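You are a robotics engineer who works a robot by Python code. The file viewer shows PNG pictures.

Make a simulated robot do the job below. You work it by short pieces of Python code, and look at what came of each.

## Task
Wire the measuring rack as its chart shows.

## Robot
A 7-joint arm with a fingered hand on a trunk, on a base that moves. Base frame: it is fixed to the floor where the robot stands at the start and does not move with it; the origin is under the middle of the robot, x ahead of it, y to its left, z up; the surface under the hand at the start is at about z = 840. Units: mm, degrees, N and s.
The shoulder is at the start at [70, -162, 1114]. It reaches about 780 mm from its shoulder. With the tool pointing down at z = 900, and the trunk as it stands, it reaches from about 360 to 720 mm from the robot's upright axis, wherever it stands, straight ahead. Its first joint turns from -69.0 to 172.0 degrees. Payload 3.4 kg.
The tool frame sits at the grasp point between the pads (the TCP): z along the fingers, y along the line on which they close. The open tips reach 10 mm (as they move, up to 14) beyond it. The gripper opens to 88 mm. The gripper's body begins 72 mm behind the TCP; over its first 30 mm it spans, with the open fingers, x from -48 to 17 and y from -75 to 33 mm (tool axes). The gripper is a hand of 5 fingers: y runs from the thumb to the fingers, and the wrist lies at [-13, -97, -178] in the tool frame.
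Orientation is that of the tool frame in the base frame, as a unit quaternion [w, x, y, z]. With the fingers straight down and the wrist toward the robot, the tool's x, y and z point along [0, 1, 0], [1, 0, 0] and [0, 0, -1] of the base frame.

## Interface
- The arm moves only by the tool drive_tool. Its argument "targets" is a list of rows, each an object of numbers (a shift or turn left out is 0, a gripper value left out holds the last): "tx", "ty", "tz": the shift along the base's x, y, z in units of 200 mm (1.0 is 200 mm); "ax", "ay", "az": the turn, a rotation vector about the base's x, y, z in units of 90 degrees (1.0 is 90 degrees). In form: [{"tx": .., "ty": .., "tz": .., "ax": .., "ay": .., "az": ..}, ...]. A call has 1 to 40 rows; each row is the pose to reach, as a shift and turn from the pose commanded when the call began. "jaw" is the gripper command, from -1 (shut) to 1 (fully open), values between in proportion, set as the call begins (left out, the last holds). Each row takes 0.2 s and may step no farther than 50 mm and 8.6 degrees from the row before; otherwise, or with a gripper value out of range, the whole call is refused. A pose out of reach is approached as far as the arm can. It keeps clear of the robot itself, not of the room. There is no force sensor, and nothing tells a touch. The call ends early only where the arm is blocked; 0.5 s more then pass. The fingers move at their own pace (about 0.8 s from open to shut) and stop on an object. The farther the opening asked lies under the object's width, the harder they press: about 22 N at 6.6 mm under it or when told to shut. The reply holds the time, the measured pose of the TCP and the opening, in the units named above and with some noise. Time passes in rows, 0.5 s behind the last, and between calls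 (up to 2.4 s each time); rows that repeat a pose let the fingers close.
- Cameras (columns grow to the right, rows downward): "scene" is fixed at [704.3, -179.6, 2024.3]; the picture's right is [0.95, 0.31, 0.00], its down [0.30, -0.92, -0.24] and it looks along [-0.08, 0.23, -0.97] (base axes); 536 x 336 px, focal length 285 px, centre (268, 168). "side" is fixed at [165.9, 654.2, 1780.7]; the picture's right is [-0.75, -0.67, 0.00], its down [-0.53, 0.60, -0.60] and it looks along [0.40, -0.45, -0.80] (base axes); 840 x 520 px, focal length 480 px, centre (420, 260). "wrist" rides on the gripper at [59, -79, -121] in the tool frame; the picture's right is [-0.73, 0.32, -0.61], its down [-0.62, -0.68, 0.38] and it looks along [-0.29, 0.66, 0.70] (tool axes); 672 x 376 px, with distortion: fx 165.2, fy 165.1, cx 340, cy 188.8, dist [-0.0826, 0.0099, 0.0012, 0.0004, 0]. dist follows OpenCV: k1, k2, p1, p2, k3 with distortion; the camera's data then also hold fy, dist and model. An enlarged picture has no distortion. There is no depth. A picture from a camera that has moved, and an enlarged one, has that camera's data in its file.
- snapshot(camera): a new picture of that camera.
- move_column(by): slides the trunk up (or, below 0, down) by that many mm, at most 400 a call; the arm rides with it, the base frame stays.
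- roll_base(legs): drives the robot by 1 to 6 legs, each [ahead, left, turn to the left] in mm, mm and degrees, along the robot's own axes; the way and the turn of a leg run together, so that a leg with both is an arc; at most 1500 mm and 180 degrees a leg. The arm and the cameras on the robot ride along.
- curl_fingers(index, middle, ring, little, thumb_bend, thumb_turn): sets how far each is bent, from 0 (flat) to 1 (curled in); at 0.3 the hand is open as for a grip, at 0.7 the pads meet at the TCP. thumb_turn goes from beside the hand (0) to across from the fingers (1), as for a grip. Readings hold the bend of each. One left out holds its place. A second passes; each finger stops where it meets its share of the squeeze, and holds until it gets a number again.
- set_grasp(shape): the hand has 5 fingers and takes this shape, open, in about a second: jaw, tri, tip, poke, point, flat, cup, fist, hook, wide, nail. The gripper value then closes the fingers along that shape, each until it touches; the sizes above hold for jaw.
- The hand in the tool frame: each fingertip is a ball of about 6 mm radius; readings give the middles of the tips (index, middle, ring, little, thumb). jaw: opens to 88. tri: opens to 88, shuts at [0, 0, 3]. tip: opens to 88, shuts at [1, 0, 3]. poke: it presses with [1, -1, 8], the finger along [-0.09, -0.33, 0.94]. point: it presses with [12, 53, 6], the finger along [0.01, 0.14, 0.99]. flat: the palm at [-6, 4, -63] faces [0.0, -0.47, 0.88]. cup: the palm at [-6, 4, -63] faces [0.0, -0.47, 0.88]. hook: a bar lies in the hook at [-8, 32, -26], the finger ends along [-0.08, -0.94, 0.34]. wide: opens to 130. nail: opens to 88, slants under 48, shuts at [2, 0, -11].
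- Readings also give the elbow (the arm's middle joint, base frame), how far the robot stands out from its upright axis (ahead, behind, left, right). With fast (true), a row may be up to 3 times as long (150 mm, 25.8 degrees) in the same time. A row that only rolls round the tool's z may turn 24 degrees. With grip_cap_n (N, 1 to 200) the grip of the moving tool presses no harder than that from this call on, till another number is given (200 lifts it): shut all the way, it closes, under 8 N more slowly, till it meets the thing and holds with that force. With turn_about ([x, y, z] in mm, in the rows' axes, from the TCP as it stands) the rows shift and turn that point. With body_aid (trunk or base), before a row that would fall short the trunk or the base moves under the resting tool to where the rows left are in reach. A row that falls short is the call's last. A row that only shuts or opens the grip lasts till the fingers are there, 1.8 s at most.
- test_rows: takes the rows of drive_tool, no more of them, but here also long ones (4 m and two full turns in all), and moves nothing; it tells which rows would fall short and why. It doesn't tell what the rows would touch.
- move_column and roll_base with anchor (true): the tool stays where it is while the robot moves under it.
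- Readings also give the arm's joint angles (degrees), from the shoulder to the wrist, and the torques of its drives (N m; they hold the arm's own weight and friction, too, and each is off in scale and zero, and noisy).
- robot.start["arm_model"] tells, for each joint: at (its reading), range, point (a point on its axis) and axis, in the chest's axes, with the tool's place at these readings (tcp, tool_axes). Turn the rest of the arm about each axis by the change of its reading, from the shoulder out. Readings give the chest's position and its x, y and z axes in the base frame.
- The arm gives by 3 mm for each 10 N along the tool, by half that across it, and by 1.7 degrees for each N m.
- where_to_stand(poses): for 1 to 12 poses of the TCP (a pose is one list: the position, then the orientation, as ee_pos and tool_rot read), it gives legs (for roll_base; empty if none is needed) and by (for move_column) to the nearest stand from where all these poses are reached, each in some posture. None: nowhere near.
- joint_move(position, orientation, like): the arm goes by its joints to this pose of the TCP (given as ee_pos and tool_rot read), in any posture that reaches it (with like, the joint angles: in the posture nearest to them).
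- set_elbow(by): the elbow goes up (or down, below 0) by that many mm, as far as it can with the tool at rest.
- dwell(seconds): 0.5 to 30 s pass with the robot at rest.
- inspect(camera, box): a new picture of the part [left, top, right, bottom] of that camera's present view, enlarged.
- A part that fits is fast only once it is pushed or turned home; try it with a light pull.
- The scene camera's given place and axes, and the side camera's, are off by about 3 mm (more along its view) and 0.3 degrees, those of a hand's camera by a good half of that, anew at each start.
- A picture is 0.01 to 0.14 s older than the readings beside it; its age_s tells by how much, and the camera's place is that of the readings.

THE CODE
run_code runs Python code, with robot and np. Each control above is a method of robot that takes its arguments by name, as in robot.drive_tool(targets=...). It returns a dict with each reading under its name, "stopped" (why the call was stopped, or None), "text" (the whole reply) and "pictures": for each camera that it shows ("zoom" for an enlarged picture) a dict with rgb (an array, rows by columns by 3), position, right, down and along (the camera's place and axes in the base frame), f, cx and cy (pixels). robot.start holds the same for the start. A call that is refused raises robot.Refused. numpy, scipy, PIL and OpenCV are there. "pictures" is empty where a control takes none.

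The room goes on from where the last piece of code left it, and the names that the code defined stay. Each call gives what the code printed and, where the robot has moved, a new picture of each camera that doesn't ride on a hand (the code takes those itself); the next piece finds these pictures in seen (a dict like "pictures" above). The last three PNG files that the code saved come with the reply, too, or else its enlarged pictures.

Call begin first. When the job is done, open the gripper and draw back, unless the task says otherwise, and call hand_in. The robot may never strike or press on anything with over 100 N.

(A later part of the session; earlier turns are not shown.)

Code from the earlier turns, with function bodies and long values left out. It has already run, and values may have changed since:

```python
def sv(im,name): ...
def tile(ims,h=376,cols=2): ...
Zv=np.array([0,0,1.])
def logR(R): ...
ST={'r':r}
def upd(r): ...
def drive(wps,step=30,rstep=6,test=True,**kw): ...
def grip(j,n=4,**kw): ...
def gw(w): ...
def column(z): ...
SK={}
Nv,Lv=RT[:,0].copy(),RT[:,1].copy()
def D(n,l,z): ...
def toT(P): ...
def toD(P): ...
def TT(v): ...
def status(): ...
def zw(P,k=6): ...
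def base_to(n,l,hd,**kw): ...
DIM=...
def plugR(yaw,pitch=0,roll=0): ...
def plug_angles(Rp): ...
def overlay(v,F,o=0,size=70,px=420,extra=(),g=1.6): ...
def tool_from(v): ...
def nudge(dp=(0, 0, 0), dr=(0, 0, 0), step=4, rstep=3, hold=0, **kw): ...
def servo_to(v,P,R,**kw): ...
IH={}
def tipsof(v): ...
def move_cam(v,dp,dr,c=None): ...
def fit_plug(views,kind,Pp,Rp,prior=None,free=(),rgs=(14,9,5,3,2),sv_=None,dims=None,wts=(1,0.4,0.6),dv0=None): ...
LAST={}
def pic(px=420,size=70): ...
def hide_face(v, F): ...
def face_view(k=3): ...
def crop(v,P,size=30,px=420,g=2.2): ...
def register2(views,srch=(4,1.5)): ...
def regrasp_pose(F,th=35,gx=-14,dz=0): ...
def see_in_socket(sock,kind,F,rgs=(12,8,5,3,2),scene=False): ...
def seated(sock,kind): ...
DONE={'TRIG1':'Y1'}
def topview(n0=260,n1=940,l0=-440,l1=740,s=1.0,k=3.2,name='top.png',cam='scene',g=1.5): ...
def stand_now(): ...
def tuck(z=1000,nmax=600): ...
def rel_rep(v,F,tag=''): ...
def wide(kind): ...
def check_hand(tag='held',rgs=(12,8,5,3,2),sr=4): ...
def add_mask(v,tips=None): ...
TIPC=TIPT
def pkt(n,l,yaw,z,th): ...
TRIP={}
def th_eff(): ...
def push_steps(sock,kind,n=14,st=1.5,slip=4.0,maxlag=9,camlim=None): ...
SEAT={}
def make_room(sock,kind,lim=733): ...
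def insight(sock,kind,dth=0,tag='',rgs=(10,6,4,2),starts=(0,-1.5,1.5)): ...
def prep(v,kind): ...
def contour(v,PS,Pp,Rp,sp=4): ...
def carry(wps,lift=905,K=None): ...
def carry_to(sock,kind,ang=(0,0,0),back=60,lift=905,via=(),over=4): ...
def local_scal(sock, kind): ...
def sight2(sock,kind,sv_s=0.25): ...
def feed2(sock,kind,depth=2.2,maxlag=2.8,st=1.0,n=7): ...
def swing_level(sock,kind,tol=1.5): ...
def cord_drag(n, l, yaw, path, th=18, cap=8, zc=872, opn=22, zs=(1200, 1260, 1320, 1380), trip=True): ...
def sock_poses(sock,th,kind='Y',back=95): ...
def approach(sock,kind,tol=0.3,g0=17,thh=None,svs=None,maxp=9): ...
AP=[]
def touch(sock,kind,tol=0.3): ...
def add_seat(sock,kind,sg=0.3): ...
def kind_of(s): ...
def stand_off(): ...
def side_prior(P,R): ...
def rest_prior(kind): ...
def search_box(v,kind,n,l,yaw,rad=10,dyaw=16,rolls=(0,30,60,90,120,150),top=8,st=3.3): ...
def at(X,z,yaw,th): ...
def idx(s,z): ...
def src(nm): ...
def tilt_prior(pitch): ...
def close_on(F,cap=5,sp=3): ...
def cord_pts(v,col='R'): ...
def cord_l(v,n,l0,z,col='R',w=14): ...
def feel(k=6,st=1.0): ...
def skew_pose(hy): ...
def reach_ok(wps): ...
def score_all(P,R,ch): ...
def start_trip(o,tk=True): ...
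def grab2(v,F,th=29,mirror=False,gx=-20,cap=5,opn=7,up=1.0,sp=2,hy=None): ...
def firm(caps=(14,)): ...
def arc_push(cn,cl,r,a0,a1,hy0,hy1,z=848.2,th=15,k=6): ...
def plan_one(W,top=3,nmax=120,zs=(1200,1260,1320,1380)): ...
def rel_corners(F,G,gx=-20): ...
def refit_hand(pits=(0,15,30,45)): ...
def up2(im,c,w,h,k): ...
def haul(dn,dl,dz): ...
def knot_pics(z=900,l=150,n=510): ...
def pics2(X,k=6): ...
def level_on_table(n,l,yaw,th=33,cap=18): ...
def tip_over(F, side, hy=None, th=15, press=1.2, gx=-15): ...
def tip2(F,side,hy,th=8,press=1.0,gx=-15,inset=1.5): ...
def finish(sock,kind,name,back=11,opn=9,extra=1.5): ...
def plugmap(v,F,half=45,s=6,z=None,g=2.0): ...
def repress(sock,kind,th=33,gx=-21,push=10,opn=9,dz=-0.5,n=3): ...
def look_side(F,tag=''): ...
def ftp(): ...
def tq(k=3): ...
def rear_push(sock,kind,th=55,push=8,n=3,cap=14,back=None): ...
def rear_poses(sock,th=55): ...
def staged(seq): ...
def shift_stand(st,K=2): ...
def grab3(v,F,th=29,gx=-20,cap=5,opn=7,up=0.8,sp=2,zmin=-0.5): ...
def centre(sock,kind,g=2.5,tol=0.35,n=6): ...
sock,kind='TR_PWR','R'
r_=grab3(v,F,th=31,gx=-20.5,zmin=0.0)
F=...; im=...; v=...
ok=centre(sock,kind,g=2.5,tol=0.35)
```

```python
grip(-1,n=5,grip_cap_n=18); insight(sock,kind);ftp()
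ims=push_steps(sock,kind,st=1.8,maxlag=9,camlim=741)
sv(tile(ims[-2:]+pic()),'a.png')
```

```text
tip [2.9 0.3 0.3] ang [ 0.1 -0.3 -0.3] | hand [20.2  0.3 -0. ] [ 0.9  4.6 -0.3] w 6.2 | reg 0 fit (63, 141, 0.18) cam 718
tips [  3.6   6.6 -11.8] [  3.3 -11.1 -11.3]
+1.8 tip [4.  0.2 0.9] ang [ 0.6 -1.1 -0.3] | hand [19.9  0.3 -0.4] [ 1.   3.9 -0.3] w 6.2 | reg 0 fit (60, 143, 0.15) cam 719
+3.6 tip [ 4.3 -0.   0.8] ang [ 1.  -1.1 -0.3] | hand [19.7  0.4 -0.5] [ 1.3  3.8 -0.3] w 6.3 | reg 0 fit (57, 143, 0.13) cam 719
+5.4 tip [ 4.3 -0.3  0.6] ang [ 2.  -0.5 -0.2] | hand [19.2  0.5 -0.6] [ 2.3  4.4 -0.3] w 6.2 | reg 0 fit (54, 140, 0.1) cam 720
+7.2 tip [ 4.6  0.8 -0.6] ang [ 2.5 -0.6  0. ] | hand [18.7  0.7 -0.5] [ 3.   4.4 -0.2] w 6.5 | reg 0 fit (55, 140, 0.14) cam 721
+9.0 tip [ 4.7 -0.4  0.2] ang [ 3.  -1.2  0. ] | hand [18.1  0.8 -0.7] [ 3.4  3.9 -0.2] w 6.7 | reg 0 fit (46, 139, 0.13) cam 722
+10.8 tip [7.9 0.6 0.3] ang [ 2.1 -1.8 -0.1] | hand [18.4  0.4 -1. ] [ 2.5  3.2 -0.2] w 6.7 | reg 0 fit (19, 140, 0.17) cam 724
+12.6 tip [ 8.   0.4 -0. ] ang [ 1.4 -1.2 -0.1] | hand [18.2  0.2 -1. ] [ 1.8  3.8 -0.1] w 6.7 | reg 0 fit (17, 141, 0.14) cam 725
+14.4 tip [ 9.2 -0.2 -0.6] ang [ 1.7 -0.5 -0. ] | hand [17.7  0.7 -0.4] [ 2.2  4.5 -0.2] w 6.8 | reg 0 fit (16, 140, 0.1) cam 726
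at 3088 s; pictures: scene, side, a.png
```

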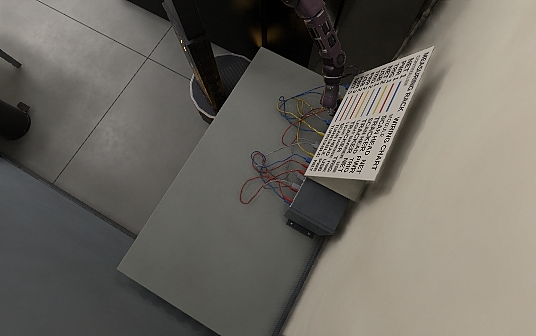

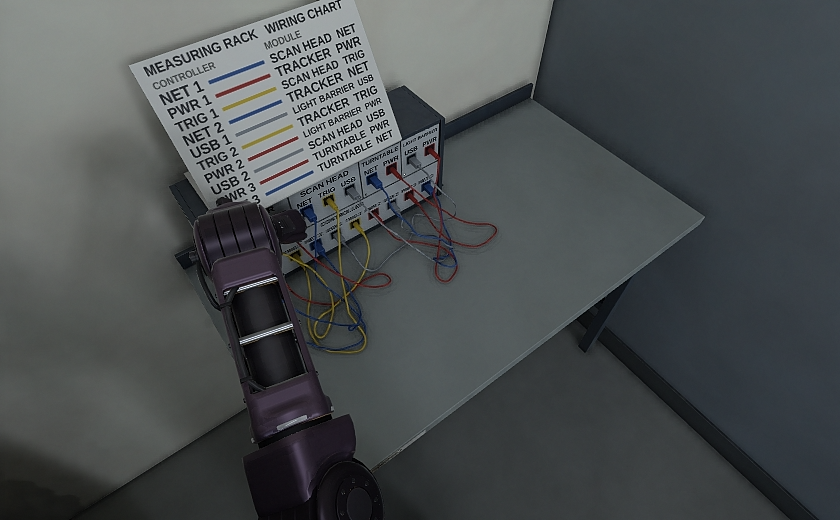

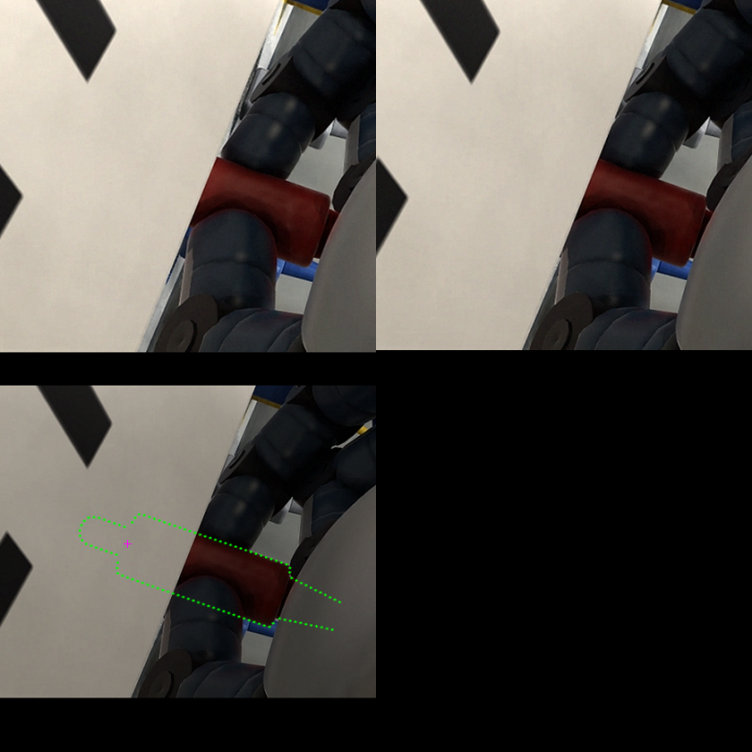

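```python
try:
    im=finish(sock,kind,'R2',back=12.5,extra=0.8,opn=8)
    sv(tile(im),'a.png')
    tuck(1000,600);column(1400); base_to(-250,660,90); topview(270,930,-100,780,s=0.8,k=4,name='b.png'); status()
except RuntimeError as e: print(e)
```

```text
pull tip [ 6.5 -0.7  1.5] ang [-3.2  1.1  0. ] | hand [21.  -1.   1.1] [-3.2  6.2  0.3] w 5.5 | reg 0 fit (36, 141, 0.15) cam 720
came out
at 3091 s; pictures: scene, side, a.png
```

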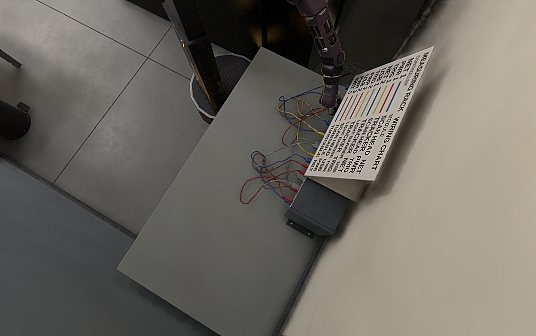

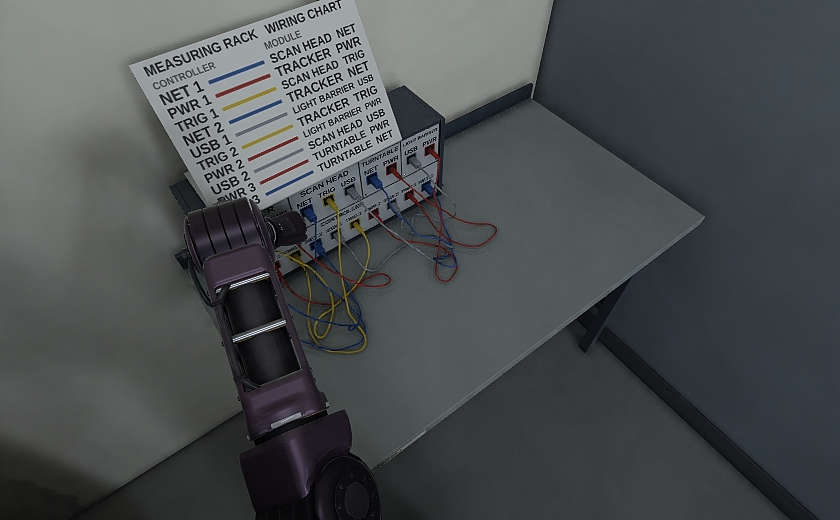

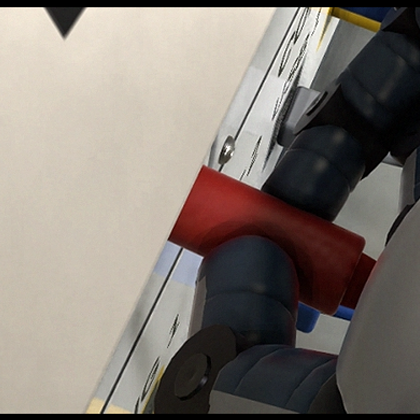

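```python
nudge(D(3.5,0,0),step=1.5);insight(sock,kind,tag='neutral')
grip(gw(wide(kind)+8),n=4,grip_cap_n=200);nudge(D(-10,0,22),step=6);nudge(D(-15,0,10),step=8)
c=[]
for g in (0.5,2.5):
    v,F=see_in_socket(sock,kind,dict(P=TT(SK[sock]-[g,0,0]),R=plugR(0),d=DIM[kind],kind=kind));c.append(overlay(v,F,g=2.2))
sv(tile(c),'a.png')
```

```text
neutral tip [ 8.1 -0.4 -0.3] ang [-0.8  0.9  0. ] | hand [19.9  0.3  0.5] [-0.4  6.   0. ] w 5.2 | reg 0 fit (27, 141, 0.15) cam 723
TR_PWR: gap 0.28 ang [-0.7  1.6 -0. ] reg (23, 0.22) fit [(85, 143, 0.17)]
TR_PWR: gap 0.26 ang [-0.5  2.  -0. ] reg (23, 0.18) fit [(87, 143, 0.2)]
at 3096 s; pictures: scene, side, a.png
```

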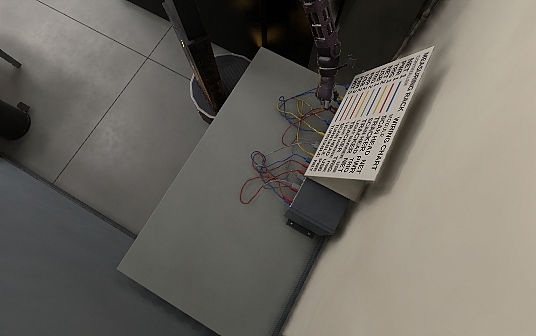

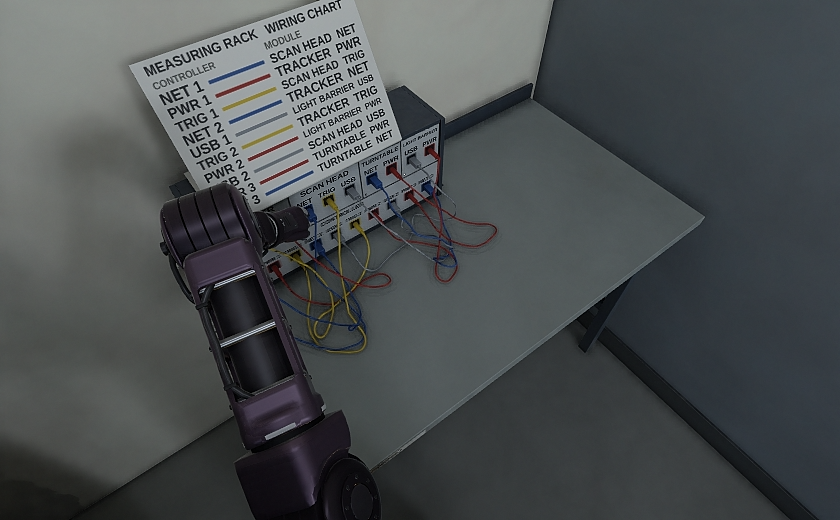

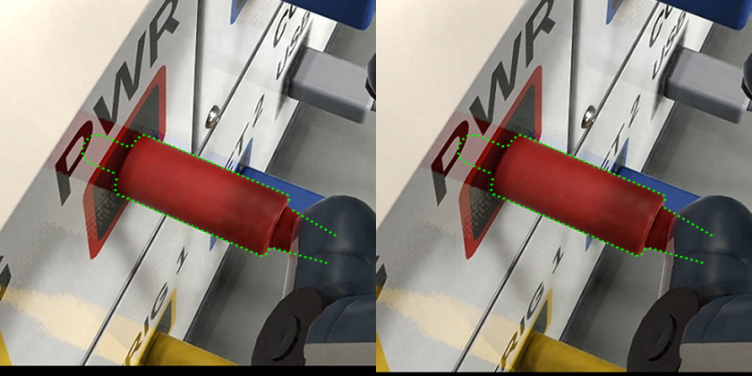

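```python
def retest(sock,kind,th=43,gx=-20,push=7,pull=5,opn=8,dz=-0.3):
    n_,l,z=SK[sock];grip(gw(wide(kind)+opn),n=2,grip_cap_n=200)
    drive([pkt(748-42,l,0,z+24,th)],step=12,rstep=4)
    v,F=seated(sock,kind);F0=F;Fs=dict(F,P=TT(SK[sock]-[0.3,0,0]),R=plugR(0))
    G,GR=regrasp_pose(Fs,th=th,gx=gx,dz=dz);servo_to(v,G+Zv*12-Nv*2,GR,step=5,rstep=2)
    for k in range(2):
        v,F=see_in_socket(sock,kind,F0);servo_to(v,G,GR,step=2,rstep=2)
    v,F=see_in_socket(sock,kind,F0);d=rel_rep(v,F,'open')
    if abs(d[1])>2.5 or abs(d[2])>2.5: sv(overlay(v,F,extra=tipsof(v)),'a.png');raise RuntimeError('off')
    for c in (6,17): grip(-1,n=6,grip_cap_n=c)
    im=[];t0=tq(2)
    for tag,x in (('press',push),('pull',-push-pull),('press',pull+push-1)):
        nudge(D(x,0,0),step=1.2,hold=2);print(tag,end=' ');v,F=see_in_socket(sock,kind,F0);print('   dq',(tq(1)-t0).round(1)[:5]);im.append(overlay(v,F,g=2.2))
    nudge(D(-3.5,0,0),step=1.5)
    grip(gw(wide(kind)+opn),n=4,grip_cap_n=200);nudge(D(-10,0,22),step=6);nudge(D(-15,0,8),step=8)
    v,F=seated(sock,kind);im.append(overlay(v,F,g=2.2));SEAT[sock]=F
    nudge(D(-60,0,15),step=20);return im
im=retest(sock,kind);DONE[sock]='R2'
sv(tile(im),'a.png')
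```

```text
TR_PWR: gap 0.06 ang [-0.   2.8  0.2] reg (41, 0.22) fit [(72, 137, 0.13)]
TR_PWR: gap 0.23 ang [0.3 3.1 0.3] reg (26, 0.16) fit [(59, 140, 0.1)]
TR_PWR: gap 0.56 ang [-1.8  3.3  0.2] reg (27, 0.19) fit [(71, 139, 0.13)]
TR_PWR: gap 0.71 ang [-3.5  5.1  0.4] reg (27, 0.17) fit [(67, 138, 0.1)]
open axis from tips [19.3  1.7 -1.9] plug [ 747.3  504.  1013.9] [-3.5  5.1  0.4] dyaw -3.2 w 20.7 [(67, 138, 0.1)]
press TR_PWR: gap 0.71 ang [-0.5  4.7  0.1] reg (24, 0.18) fit [(44, 141, 0.14)]
   dq [ 1.3  2.8  0.7 -3.8 -0.8]
pull TR_PWR: gap 0.79 ang [-3.5  5.7  0.4] reg (28, 0.12) fit [(48, 138, 0.1)]
   dq [-1.  -1.8 -0.3  2.4  0.6]
press TR_PWR: gap 0.78 ang [-0.4  4.6  0.1] reg (26, 0.16) fit [(40, 141, 0.09)]
   dq [ 1.3  3.2  0.7 -3.1 -0.8]
TR_PWR: gap 0.81 ang [1.  4.2 0.4] reg (39, 0.19) fit [(64, 138, 0.23)]
at 3121 s; pictures: scene, side, a.png
```

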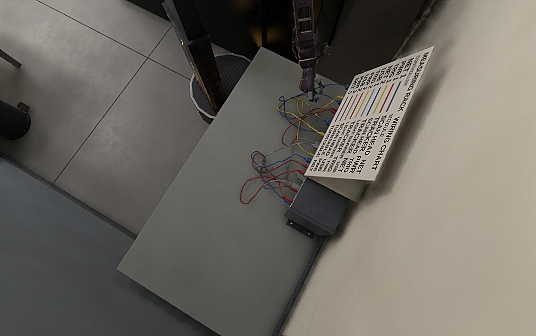

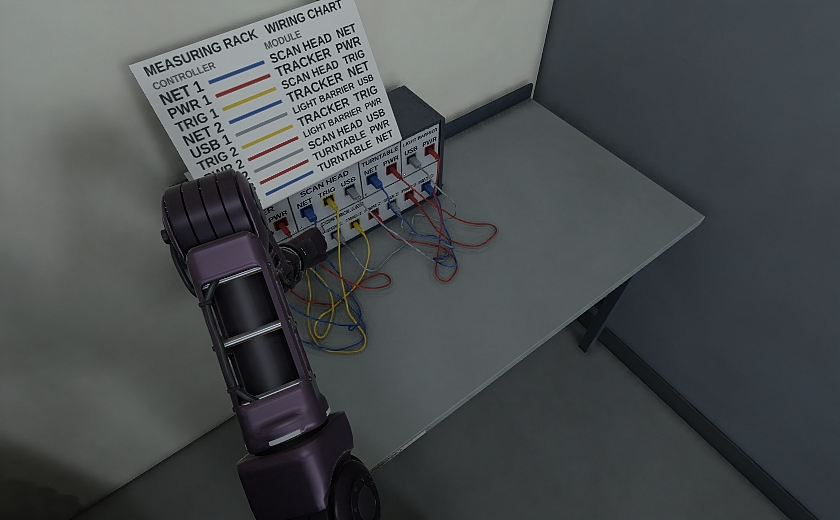

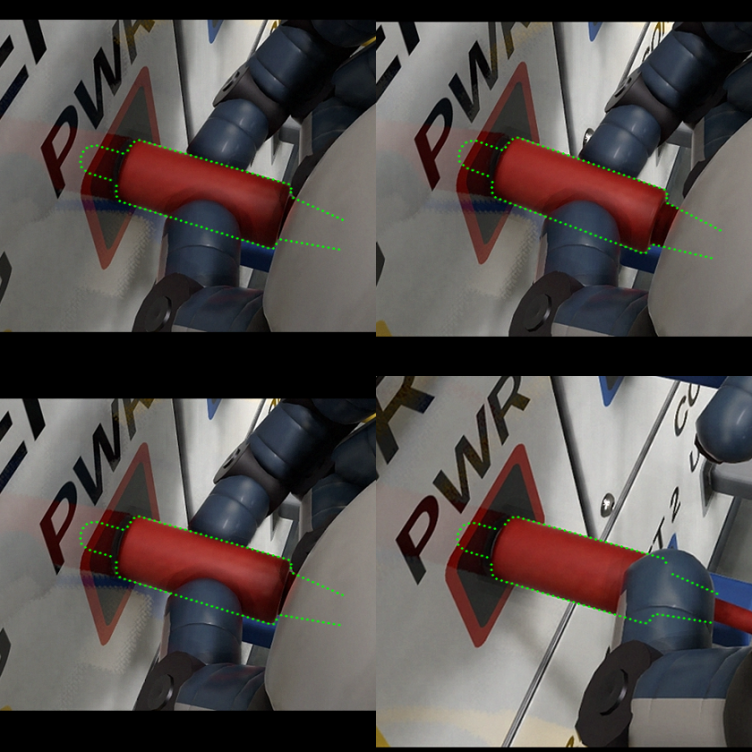

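```python
im=rear_push(sock,kind,th=55,push=8,n=3,cap=12)
sv(tile(im),'a.png')
```

```text
TR_PWR: gap 0.79 ang [ 1.2  4.4 -0.1] reg (54, 0.11) fit [(98, 131, 0.17)]
TR_PWR: gap 0.93 ang [ 1.2  4.6 -0.1] reg (42, 0.12) fit [(85, 131, 0.14)]
TR_PWR: gap 1.00 ang [1.  4.3 0.1] reg (38, 0.11) fit [(97, 131, 0.13)]
TR_PWR: gap 1.03 ang [1.1 4.4 0.1] reg (40, 0.12) fit [(98, 132, 0.14)]
open axis from tips [36.9 -1.4 -3.1] plug [ 747.   503.6 1014.1] [1.1 4.4 0.1] dyaw 1.0 w 17.7 [(98, 132, 0.14)]
Traceback (most recent call last):
  File "code416", line 1, in <module>
    im=rear_push(sock,kind,th=55,push=8,n=3,cap=12)
  File "code364", line 9, in rear_push
    if abs(dd[1])>2.5 or abs(dd[2])>3: sv(overlay(v,F,extra=tipsof(v),g=2.2),'a.png');raise RuntimeError('off')
                                                                                      ^^^^^^^^^^^^^^^^^^^^^^^^^
RuntimeError: off
at 3126 s; pictures: scene, side, a.png
```

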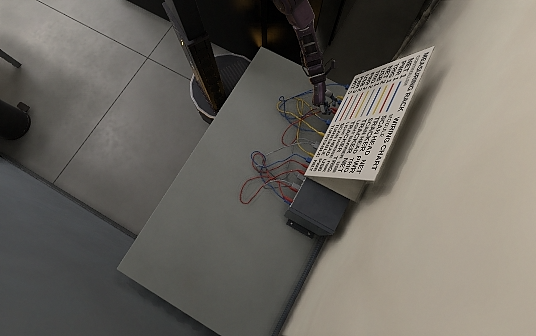

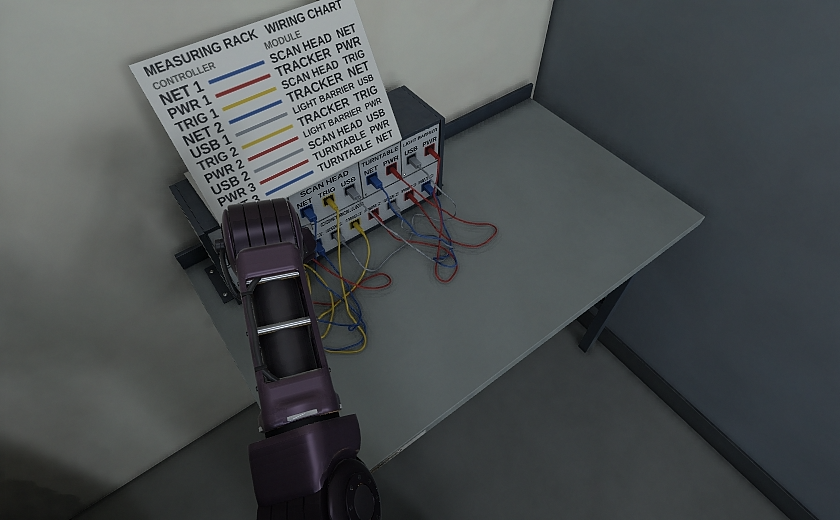

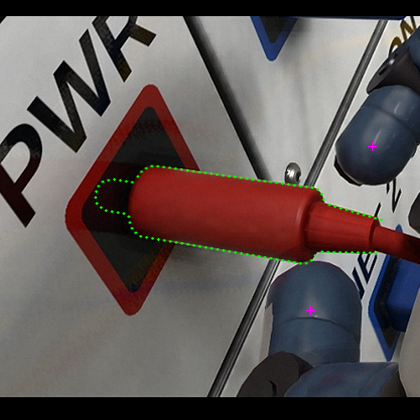

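```python
F0=F
G,GR=regrasp_pose(F,th=55,gx=-36.5,dz=0);p,R=tool_from(v);nudge(G-p,step=1.5,hold=1)
v,F=see_in_socket(sock,kind,F0);rel_rep(v,F,'open')
for c in (5,12): grip(-1,n=6,grip_cap_n=c)
v,F=see_in_socket(sock,kind,F0);rel_rep(v,F,'shut');ftp();im=[overlay(v,F,extra=tipsof(v),g=2.2)]
for k in range(3):
    an=plug_angles(F['R'])
    if abs(an[1])<1 and abs(an[0])<1.5: break
    nudge(D(0.5,np.clip(0.6*an[0],-1.5,1.5),np.clip(0.65*an[1],-2,2)),step=1,hold=1);v,F=see_in_socket(sock,kind,F);rel_rep(v,F,'level')
t0=tq(2);w0=ST['r']['grip_width'];done=0
for k in range(3):
    nudge(D(2.3,0,0),step=1.2,hold=1);done+=2.3;v,F=see_in_socket(sock,kind,F);d=rel_rep(v,F,'push');print('   dq',(tq(1)-t0).round(1)[:5])
    if d[0]<32: break
im.append(overlay(v,F,extra=tipsof(v),g=2.2));sv(tile(im),'a.png')
```

```text
TR_PWR: gap 0.93 ang [ 1.1  4.3 -0.2] reg (38, 0.12) fit [(89, 130, 0.13)]
open axis from tips [28.3  0.  30.1] plug [ 747.1  503.6 1014.1] [ 1.1  4.3 -0.2] dyaw 1.0 w 18.1 [(89, 130, 0.13)]
TR_PWR: gap 0.97 ang [0.9 3.  0.1] reg (39, 0.13) fit [(97, 129, 0.12)]
shut axis from tips [27.4  0.1 31. ] plug [ 747.   503.7 1014.2] [0.9 3.  0.1] dyaw 0.8 w 0.1 [(97, 129, 0.12)]
tips [  3.4   2.  -10.9] [ -0.8  -3.8 -10.5]
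TR_PWR: gap 0.97 ang [0.9 3.  0.4] reg (42, 0.13) fit [(93, 129, 0.14)]
level axis from tips [26.3 -0.2 28.9] plug [ 747.   503.8 1014.2] [0.9 3.  0.4] dyaw 0.8 w 0.1 [(93, 129, 0.14)]
TR_PWR: gap 0.89 ang [0.9 3.  0.6] reg (42, 0.14) fit [(95, 130, 0.14)]
level axis from tips [26.4 -1.1 27.6] plug [ 747.1  503.8 1014.2] [0.9 3.  0.6] dyaw 0.8 w 0.1 [(95, 130, 0.14)]
TR_PWR: gap 1.00 ang [0.7 2.8 0.3] reg (39, 0.12) fit [(89, 130, 0.09)]
level axis from tips [25.9 -0.9 25.6] plug [ 747.   503.8 1014.3] [0.7 2.8 0.3] dyaw 0.6 w 0.1 [(89, 130, 0.09)]
TR_PWR: gap 1.11 ang [0.8 2.8 0.1] reg (37, 0.17) fit [(86, 130, 0.11)]
push axis from tips [23.5 -0.6 25.4] plug [ 746.9  503.8 1014.3] [0.8 2.8 0.1] dyaw 0.7 w 0.1 [(86, 130, 0.11)]
   dq [ 0.2  0.2 -0.  -0.  -0. ]
at 3145 s; pictures: scene, side, a.png
```

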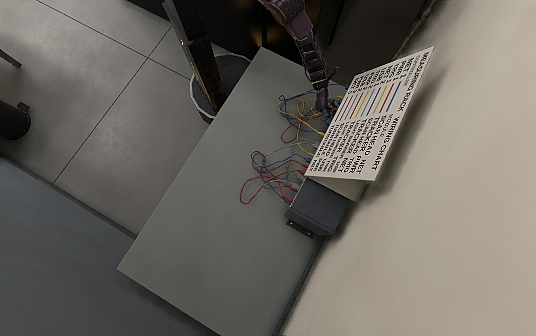

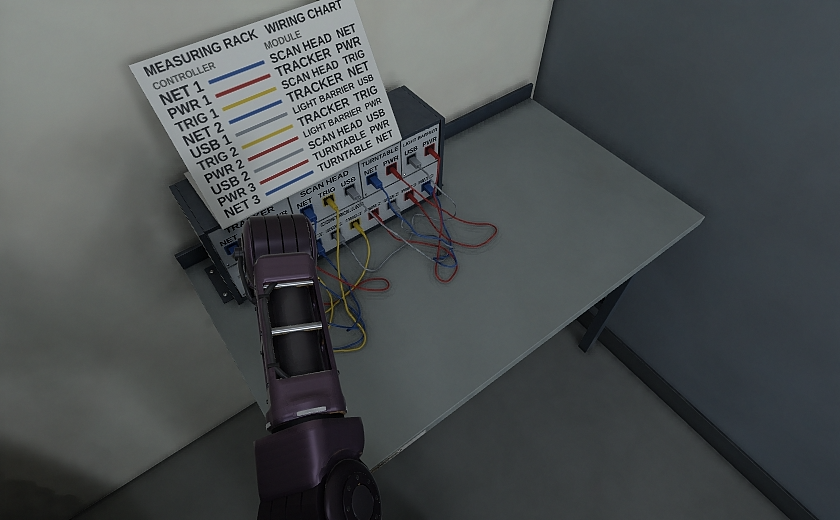

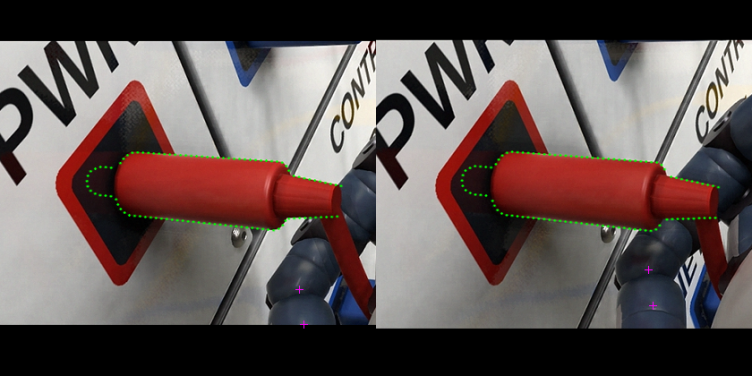

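```python
grip(gw(22),n=4,grip_cap_n=200)
nudge(D(-11,0,0),step=3);nudge(D(-2,0,22),step=3,hold=1)
v,F=see_in_socket(sock,kind,F);rel_rep(v,F,'open')
sv(tile([overlay(v,F,extra=tipsof(v),g=2.2),crop(zw(F['P']-Nv*40,3),F['P']-Nv*40,130)]),'a.png')
```

```text
TR_PWR: gap 0.98 ang [0.3 2.4 0.2] reg (40, 0.09) fit [(102, 129, 0.15)]
open axis from tips [35.1 -1.3  3.4] plug [ 747.   503.6 1014.2] [0.3 2.4 0.2] dyaw 0.2 w 21.9 [(102, 129, 0.15)]
at 3152 s; pictures: scene, side, a.png
```

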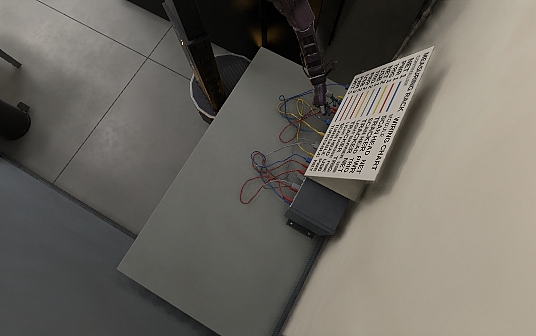

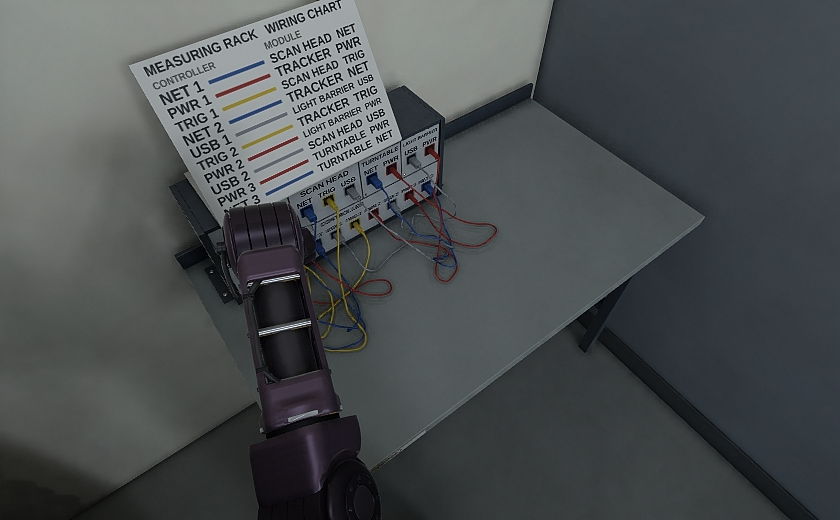

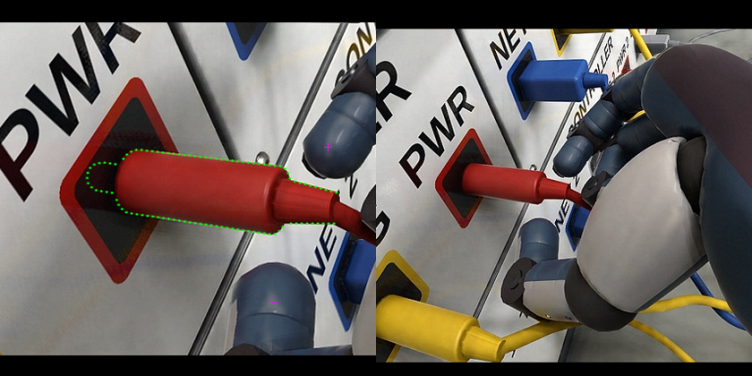

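```python
def seat_here(sock,kind,F,gx,th=55,cap=12,push=8,n=3,opn=22):
    for k in range(2):
        v,F=see_in_socket(sock,kind,F);G,GR=regrasp_pose(F,th=th,gx=gx,dz=0);p,R=tool_from(v);e=(G+GR@TIPC)-(p+R@TIPC)
        if np.linalg.norm(e)>15: raise RuntimeError('far')
        nudge(e,step=1.5,hold=1)
    v,F=see_in_socket(sock,kind,F);d=rel_rep(v,F,'open')
    if abs(d[1])>2 or abs(d[2])>2: raise RuntimeError('off')
    for c in (5,cap): grip(-1,n=6,grip_cap_n=c)
    v,F=see_in_socket(sock,kind,F);d0=rel_rep(v,F,'shut');ftp();im=[overlay(v,F,extra=tipsof(v),g=2.2)]
    for k in range(3):
        an=plug_angles(F['R'])
        if abs(an[1])<1.2 and abs(an[0])<1.5: break
        nudge(D(0.4,np.clip(0.6*an[0],-1.5,1.5),np.clip(0.65*an[1],-1.5,1.5)),step=1,hold=1);v,F=see_in_socket(sock,kind,F);rel_rep(v,F,'level')
    t0=tq(2);done=0
    for k in range(n):
        nudge(D(push/n,0,0),step=1.2,hold=1);done+=push/n;v,F=see_in_socket(sock,kind,F);d=rel_rep(v,F,'push');print('   dq',(tq(1)-t0).round(1)[:5])
        if d[0]<d0[0]-5 or abs(d[2])>3: break
    im.append(overlay(v,F,extra=tipsof(v),g=2.2))
    nudge(D(-done*0.5,0,0),step=1.5);grip(gw(opn),n=4,grip_cap_n=200);nudge(D(-6,0,9),step=3);nudge(D(-14,0,8),step=6)
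    v,F=see_in_socket(sock,kind,F);im.append(overlay(v,F,g=2.2));SEAT[sock]=F
    return im
im=seat_here(sock,kind,F,gx=-35.5)
sv(tile(im),'a.png')
```

```text
TR_PWR: gap 0.96 ang [0.3 2.5 0.3] reg (40, 0.09) fit [(101, 129, 0.15)]
TR_PWR: gap 1.01 ang [0.3 2.5 0.4] reg (39, 0.12) fit [(103, 130, 0.13)]
TR_PWR: gap 0.92 ang [0.5 2.7 0.5] reg (39, 0.13) fit [(104, 130, 0.12)]
open axis from tips [35.7  0.2 -0.3] plug [ 747.1  503.5 1014.1] [0.5 2.7 0.5] dyaw 0.4 w 21.9 [(104, 130, 0.12)]
TR_PWR: gap 1.10 ang [-0.   2.1  0.6] reg (39, 0.1) fit [(66, 130, 0.07)]
shut axis from tips [36.2  0.9 -0.5] plug [ 746.9  503.7 1014.4] [-0.   2.1  0.6] dyaw -0.0 w 2.9 [(66, 130, 0.07)]
tips [ 3.2  6.4 -8.8] [  2.6 -11.6 -10.7]
TR_PWR: gap 0.99 ang [0.5 0.5 0.6] reg (40, 0.12) fit [(64, 129, 0.11)]
level axis from tips [36.3  0.7 -0.4] plug [ 747.   503.6 1014.5] [0.5 0.5 0.6] dyaw 0.5 w 2.9 [(64, 129, 0.11)]
TR_PWR: gap 0.36 ang [0.5 0.5 0.7] reg (41, 0.12) fit [(65, 129, 0.1)]
push axis from tips [35.7  1.2 -1.5] plug [ 747.6  503.5 1014.4] [0.5 0.5 0.7] dyaw 0.5 w 2.6 [(65, 129, 0.1)]
   dq [ 0.6  0.4  0.4 -0.9 -0.3]
TR_PWR: gap -0.04 ang [0.9 0.7 0.8] reg (39, 0.11) fit [(67, 130, 0.1)]
push axis from tips [35.6  1.3 -0.8] plug [ 748.   503.4 1014.3] [0.9 0.7 0.8] dyaw 1.0 w 3.4 [(67, 130, 0.1)]
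   dq [ 1.4  3.   1.3 -2.1 -0.8]
TR_PWR: gap -0.01 ang [0.7 0.7 0.8] reg (39, 0.12) fit [(68, 130, 0.1)]
push axis from tips [35.4  1.3 -0.3] plug [ 748.   503.5 1014.4] [0.7 0.7 0.8] dyaw 0.9 w 4.0 [(68, 130, 0.1)]
   dq [ 2.   3.7  1.6 -3.8 -1.3]
TR_PWR: gap -0.40 ang [-0.   0.3  0.7] reg (48, 0.11) fit [(93, 127, 0.13)]
at 3168 s; pictures: scene, side, a.png
```

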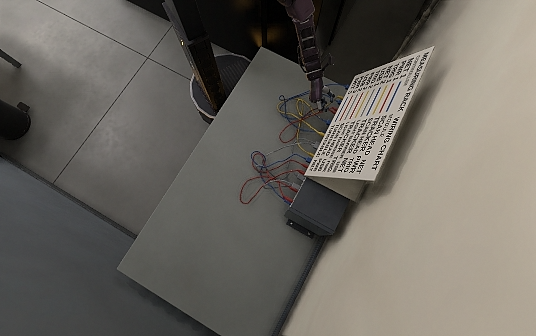

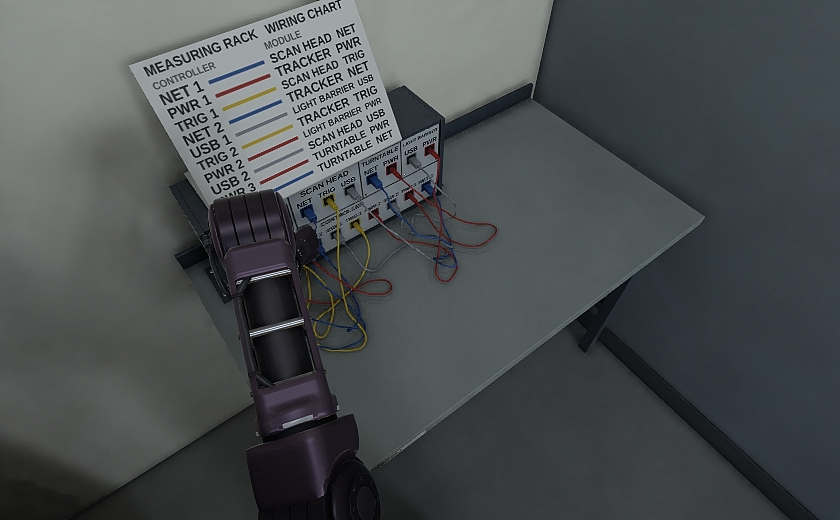

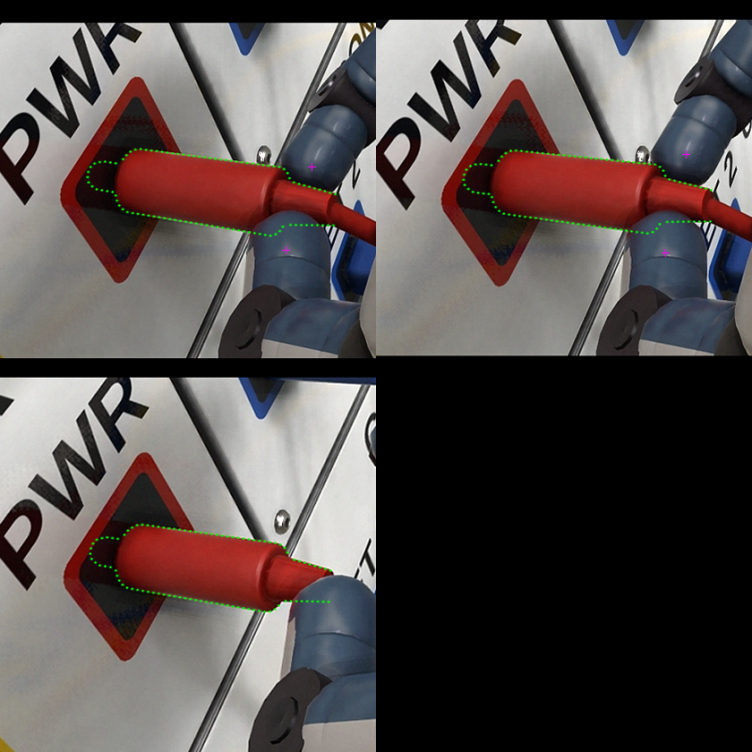

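```python
import io,contextlib
KIND=lambda s:'B' if 'NET' in s else 'R' if 'PWR' in s else 'Y' if 'TRIG' in s else 'G'
SURV={}
def measure(s):
    k=KIND(s);out=[]
    with contextlib.redirect_stdout(io.StringIO()):
        F0=dict(P=TT(SK[s]-[0.5,0,0]),R=plugR(0),d=DIM[k],kind=k);C=TT(SK[s])
        v=zw(F0['P']-F0['R'][:,0]*6,6);va=face_view(2.5);x,inf=register2([v,va]);v=add_mask(move_cam(v,x[:3],x[3:]))
        def pri(P,R):
            t=((C-P)@Nv)/(R[:,0]@Nv);return np.r_[toD(P+R[:,0]*t-C)[1:]/0.3,np.degrees(logR(R))*0+np.degrees(logR(R@F0['R'].T))/3]
        G=fit_plug([hide_face(v,F0)],k,F0['P'],F0['R'],prior=pri,rgs=(10,6,4,2))
    g=748-toT(G['P'])[0];SURV.setdefault(s,[]).append((round(g,2),plug_angles(G['R']).round(1)[:2].tolist(),G['info'][0][0],inf[1]));return v,G
def survey(ls,z=1047,n=700,th=36):
    for l in ls:
        drive([pkt(n,l,0,z,th)],step=20,rstep=5)
        for s,(n_,ls_,zs_) in SK.items():
            if (zs_>950 and -30<=ls_-l<=60) or (zs_<950 and -45<=ls_-l<=130):
                try: measure(s)
                except Exception as e: print(s,'fail',type(e).__name__,e)
nudge(D(-10,0,22),step=8);grip(gw(30),n=2)
drive([pkt(690,600,0,1052,36)],step=15,rstep=4)
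survey([600,545,490,435,380])
for s in SK:
    if s in SURV: print(s,SURV[s])
status()
```

```text
TR_NET fail TypeError measure() takes 1 positional argument but 4 were given
NET1 fail TypeError measure() takes 1 positional argument but 4 were given
TR_TRIG fail TypeError measure() takes 1 positional argument but 4 were given
NET1 fail TypeError measure() takes 1 positional argument but 4 were given
PWR1 fail TypeError measure() takes 1 positional argument but 4 were given
TR_PWR fail TypeError measure() takes 1 positional argument but 4 were given
NET1 fail TypeError measure() takes 1 positional argument but 4 were given
PWR1 fail TypeError measure() takes 1 positional argument but 4 were given
TRIG1 fail TypeError measure() takes 1 positional argument but 4 were given
SH_NET fail TypeError measure() takes 1 positional argument but 4 were given
PWR1 fail TypeError measure() takes 1 positional argument but 4 were given
TRIG1 fail TypeError measure() takes 1 positional argument but 4 were given
NET2 fail TypeError measure() takes 1 positional argument but 4 were given
SH_TRIG fail TypeError measure() takes 1 positional argument but 4 were given
TRIG1 fail TypeError measure() takes 1 positional argument but 4 were given
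NET2 fail TypeError measure() takes 1 positional argument but 4 were given
USB1 fail TypeError measure() takes 1 positional argument but 4 were given
t 3179.3 tcp [ 703.3  379.4 1036.6] grip 30.0 q [-26, 115, -77, 74, -112, 12, 11] base [-19. 720.  60.] chest 1263 elbow [ 432.  595. 1353.]
at 3179 s; pictures: scene, side, 5433_zoom.png, 5434_zoom.png, 5435_zoom.png
```

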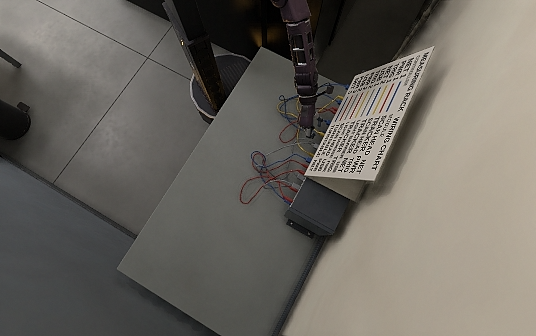

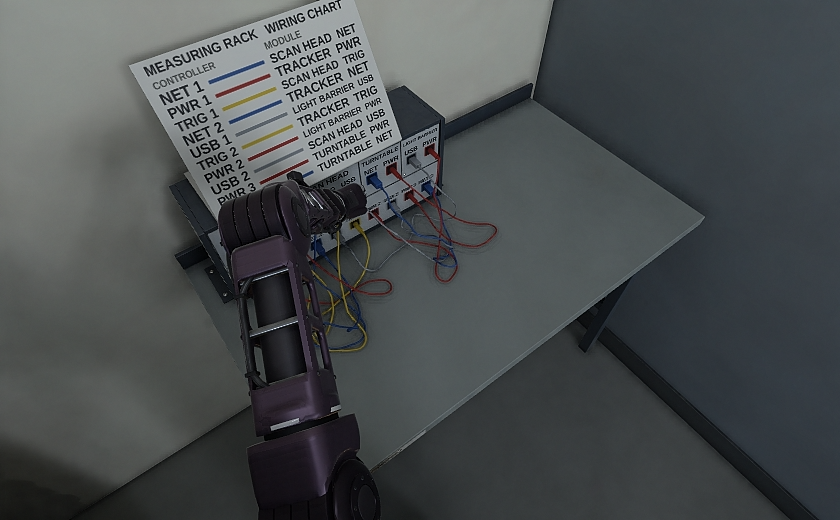

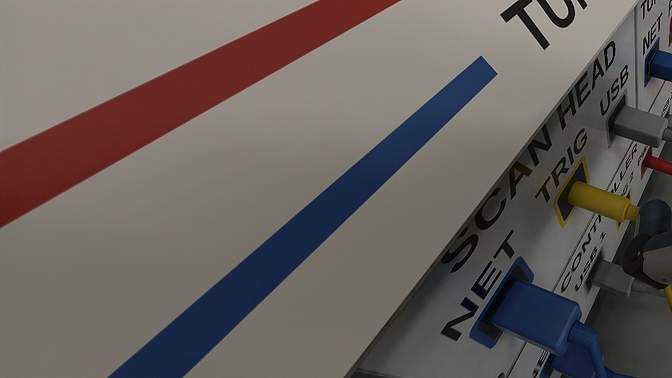

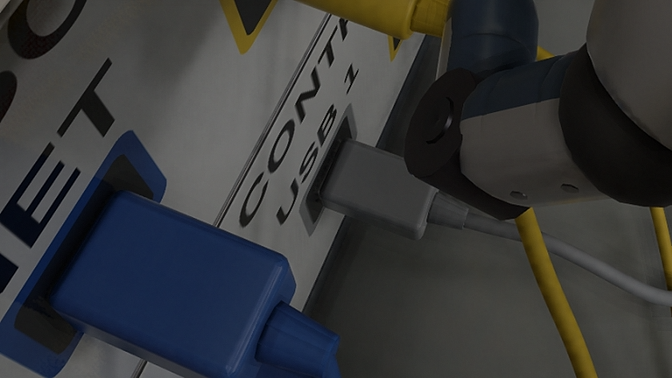

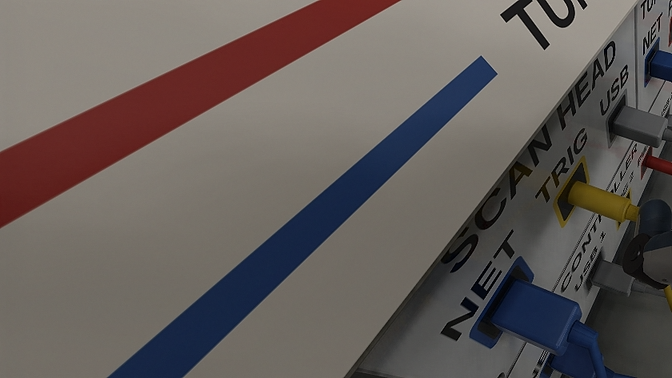

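```python
import linecache,re,ast
meas_seat=measure
hits=[]
for k,val in list(linecache.cache.items()):
    if k.startswith('code') and len(val)>2:
        t=''.join(val[2])
        if 'def measure(' in t: hits.append((int(k[4:]),t))
hits.sort();print([h[0] for h in hits])
for i,t in hits:
    for nd in ast.parse(t).body:
        if isinstance(nd,ast.FunctionDef) and nd.name=='measure': print(i,ast.get_source_segment(t,nd)[:160].split('\n')[0])
```

```text
[49, 420, 421]
49 def measure(v,kind,Cn,rg):
420 def measure(s):
at 3179 s; pictures: none, as the robot has not moved
```

```python
t=hits[0][1]
for nd in ast.parse(t).body:
    if isinstance(nd,ast.FunctionDef) and nd.name=='measure': exec(ast.get_source_segment(t,nd),globals())
def survey(ls,z=1047,n=700,th=36):
    for l in ls:
        drive([pkt(n,l,0,z,th)],step=20,rstep=5)
        for s,(n_,ls_,zs_) in SK.items():
            if (zs_>950 and -30<=ls_-l<=70) or (zs_<950 and -45<=ls_-l<=130):
                try: meas_seat(s)
                except Exception as e: print(s,'fail',type(e).__name__,e)
SURV.clear()
survey([380,435,490,545,600])
for s in SK:
    if s in SURV: print(s,SURV[s])
sv(np.zeros((10,10,3),np.uint8),'a.png')
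```

```text
TR_NET [(np.float64(0.19), [0.2, 2.7], 101, 25), (np.float64(0.42), [-0.4, 0.1], 96, 27)]
TR_TRIG [(np.float64(0.19), [-0.2, -0.5], 133, 33), (np.float64(0.18), [-0.1, 0.9], 82, 30)]
TR_PWR [(np.float64(-0.01), [-0.3, -0.6], 113, 32), (np.float64(-0.1), [0.0, 0.7], 96, 36)]
SH_NET [(np.float64(0.08), [-0.1, -0.9], 66, 37), (np.float64(0.19), [-0.3, -0.6], 93, 42)]
SH_TRIG [(np.float64(0.11), [-0.1, 0.9], 84, 51)]
NET1 [(np.float64(0.26), [-0.2, 0.6], 170, 27), (np.float64(0.17), [-0.2, -0.5], 84, 21), (np.float64(0.29), [-0.3, 0.4], 73, 20)]
PWR1 [(np.float64(0.31), [-0.4, 2.3], 158, 27), (np.float64(0.17), [-0.5, 1.3], 84, 27), (np.float64(0.23), [-0.8, 0.2], 80, 26)]
TRIG1 [(np.float64(0.25), [-0.3, 0.0], 165, 33), (np.float64(0.11), [-0.5, -0.9], 72, 28), (np.float64(0.1), [-0.4, 0.5], 75, 33)]
NET2 [(np.float64(0.38), [-0.3, 1.2], 68, 32), (np.float64(0.22), [-0.2, -0.5], 81, 32)]
USB1 [(np.float64(0.38), [1.2, 0.2], 70, 40)]
at 3185 s; pictures: scene, side, a.png
```

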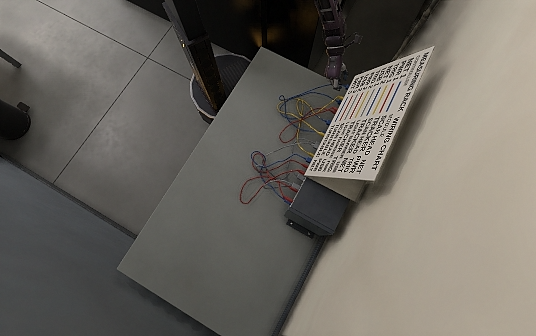

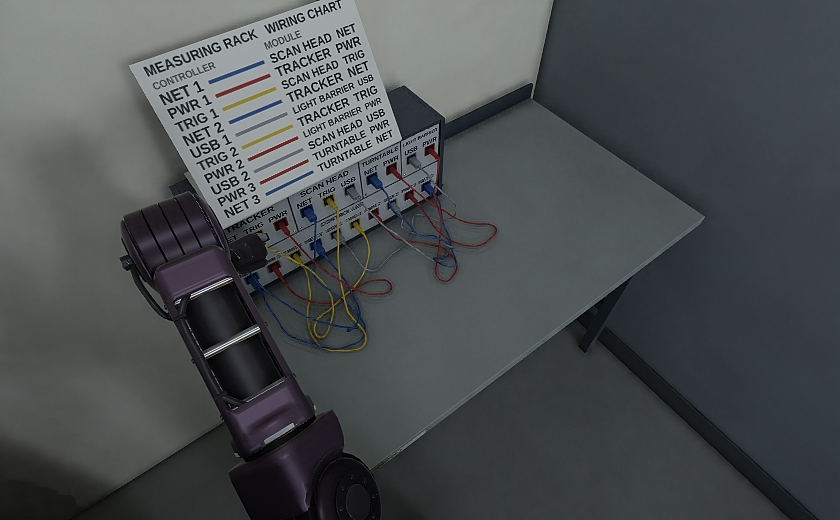

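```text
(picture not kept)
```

```python
drive([pkt(640,600,0,1060,36)],step=20)
base_to(-20,400,60);status()
survey([325,270,215,160,105,55])
for s in SK:
    if s in SURV and SK[s][1]<400: print(s,[(float(a),b,c,d) for a,b,c,d in SURV[s]])
sv(np.zeros((10,10,3),np.uint8),'a.png');status()
```

```text
t 3189.4 tcp [ 646.4  277.  1050.2] grip 30.0 q [-31, 134, -46, 109, -113, 43, 27] base [-21. 399.  60.] chest 1265 elbow [ 419.  361. 1426.]
SH_TRIG [(0.11, [-0.1, 0.9], 84, 51), (0.18, [-0.2, -0.6], 131, 42)]
SH_USB [(0.19, [-0.1, 1.6], 87, 41), (0.21, [0.0, 1.4], 129, 40)]
TT_NET [(0.71, [1.4, 0.7], 92, 37), (0.71, [1.6, 0.3], 99, 39)]
TT_PWR [(0.25, [0.2, 4.4], 90, 44), (0.27, [-0.5, 3.7], 132, 33)]
LB_USB [(0.49, [-1.5, 0.6], 88, 34), (0.43, [-1.2, 0.3], 126, 29)]
LB_PWR [(0.04, [0.4, 3.3], 92, 29), (0.06, [-0.5, 1.6], 127, 22)]
USB1 [(0.38, [1.2, 0.2], 70, 40), (0.49, [1.5, 3.9], 70, 34), (0.46, [1.6, 0.1], 161, 37)]
TRIG2 [(0.19, [-1.1, -1.8], 90, 43), (0.43, [-0.6, -3.7], 121, 36), (0.64, [0.7, -6.2], 162, 37)]
PWR2 [(0.04, [-0.4, 0.2], 6, 37), (0.06, [0.3, -0.0], 99, 37), (0.09, [0.5, 1.2], 134, 39), (0.24, [1.0, -1.6], 148, 31)]
USB2 [(2.4, [-3.2, 1.6], 10, 34), (0.56, [-3.5, 0.9], 93, 36), (0.54, [-3.8, -3.3], 129, 32), (0.42, [-3.3, -3.2], 126, 26)]
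PWR3 [(-2.2, [0.7, -0.4], 17, 37), (-0.07, [0.1, 0.9], 117, 32), (0.0, [0.1, 1.8], 133, 25), (0.02, [0.4, -0.8], 132, 18)]
NET3 [(-14.73, [1.5, -0.5], 6, 33), (0.34, [-1.9, -0.3], 105, 27), (0.36, [-1.8, -0.4], 135, 20)]
t 3197.6 tcp [ 703.3   55.1 1038.3] grip 30.0 q [-26, 114, -77, 73, -111, 12, 10] base [-21. 399.  60.] chest 1264 elbow [ 432.  270. 1351.]
at 3198 s; pictures: scene, side, a.png
```

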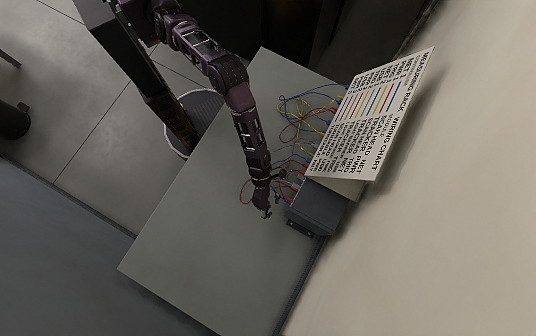

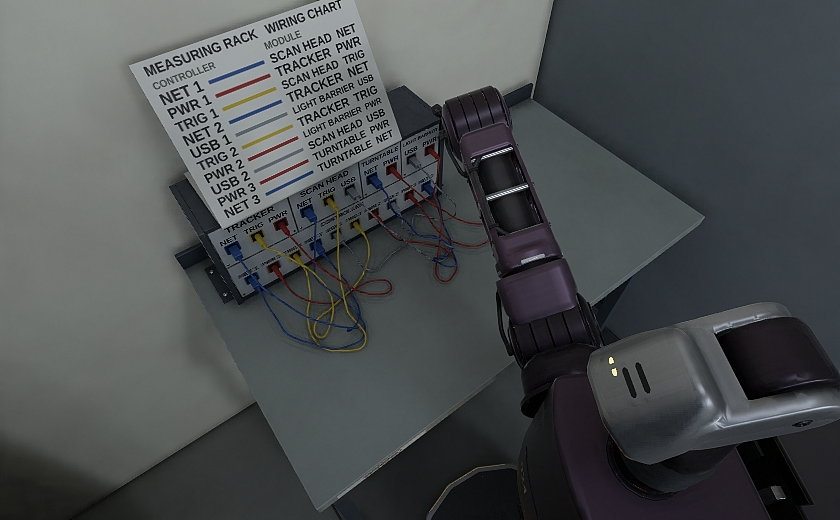

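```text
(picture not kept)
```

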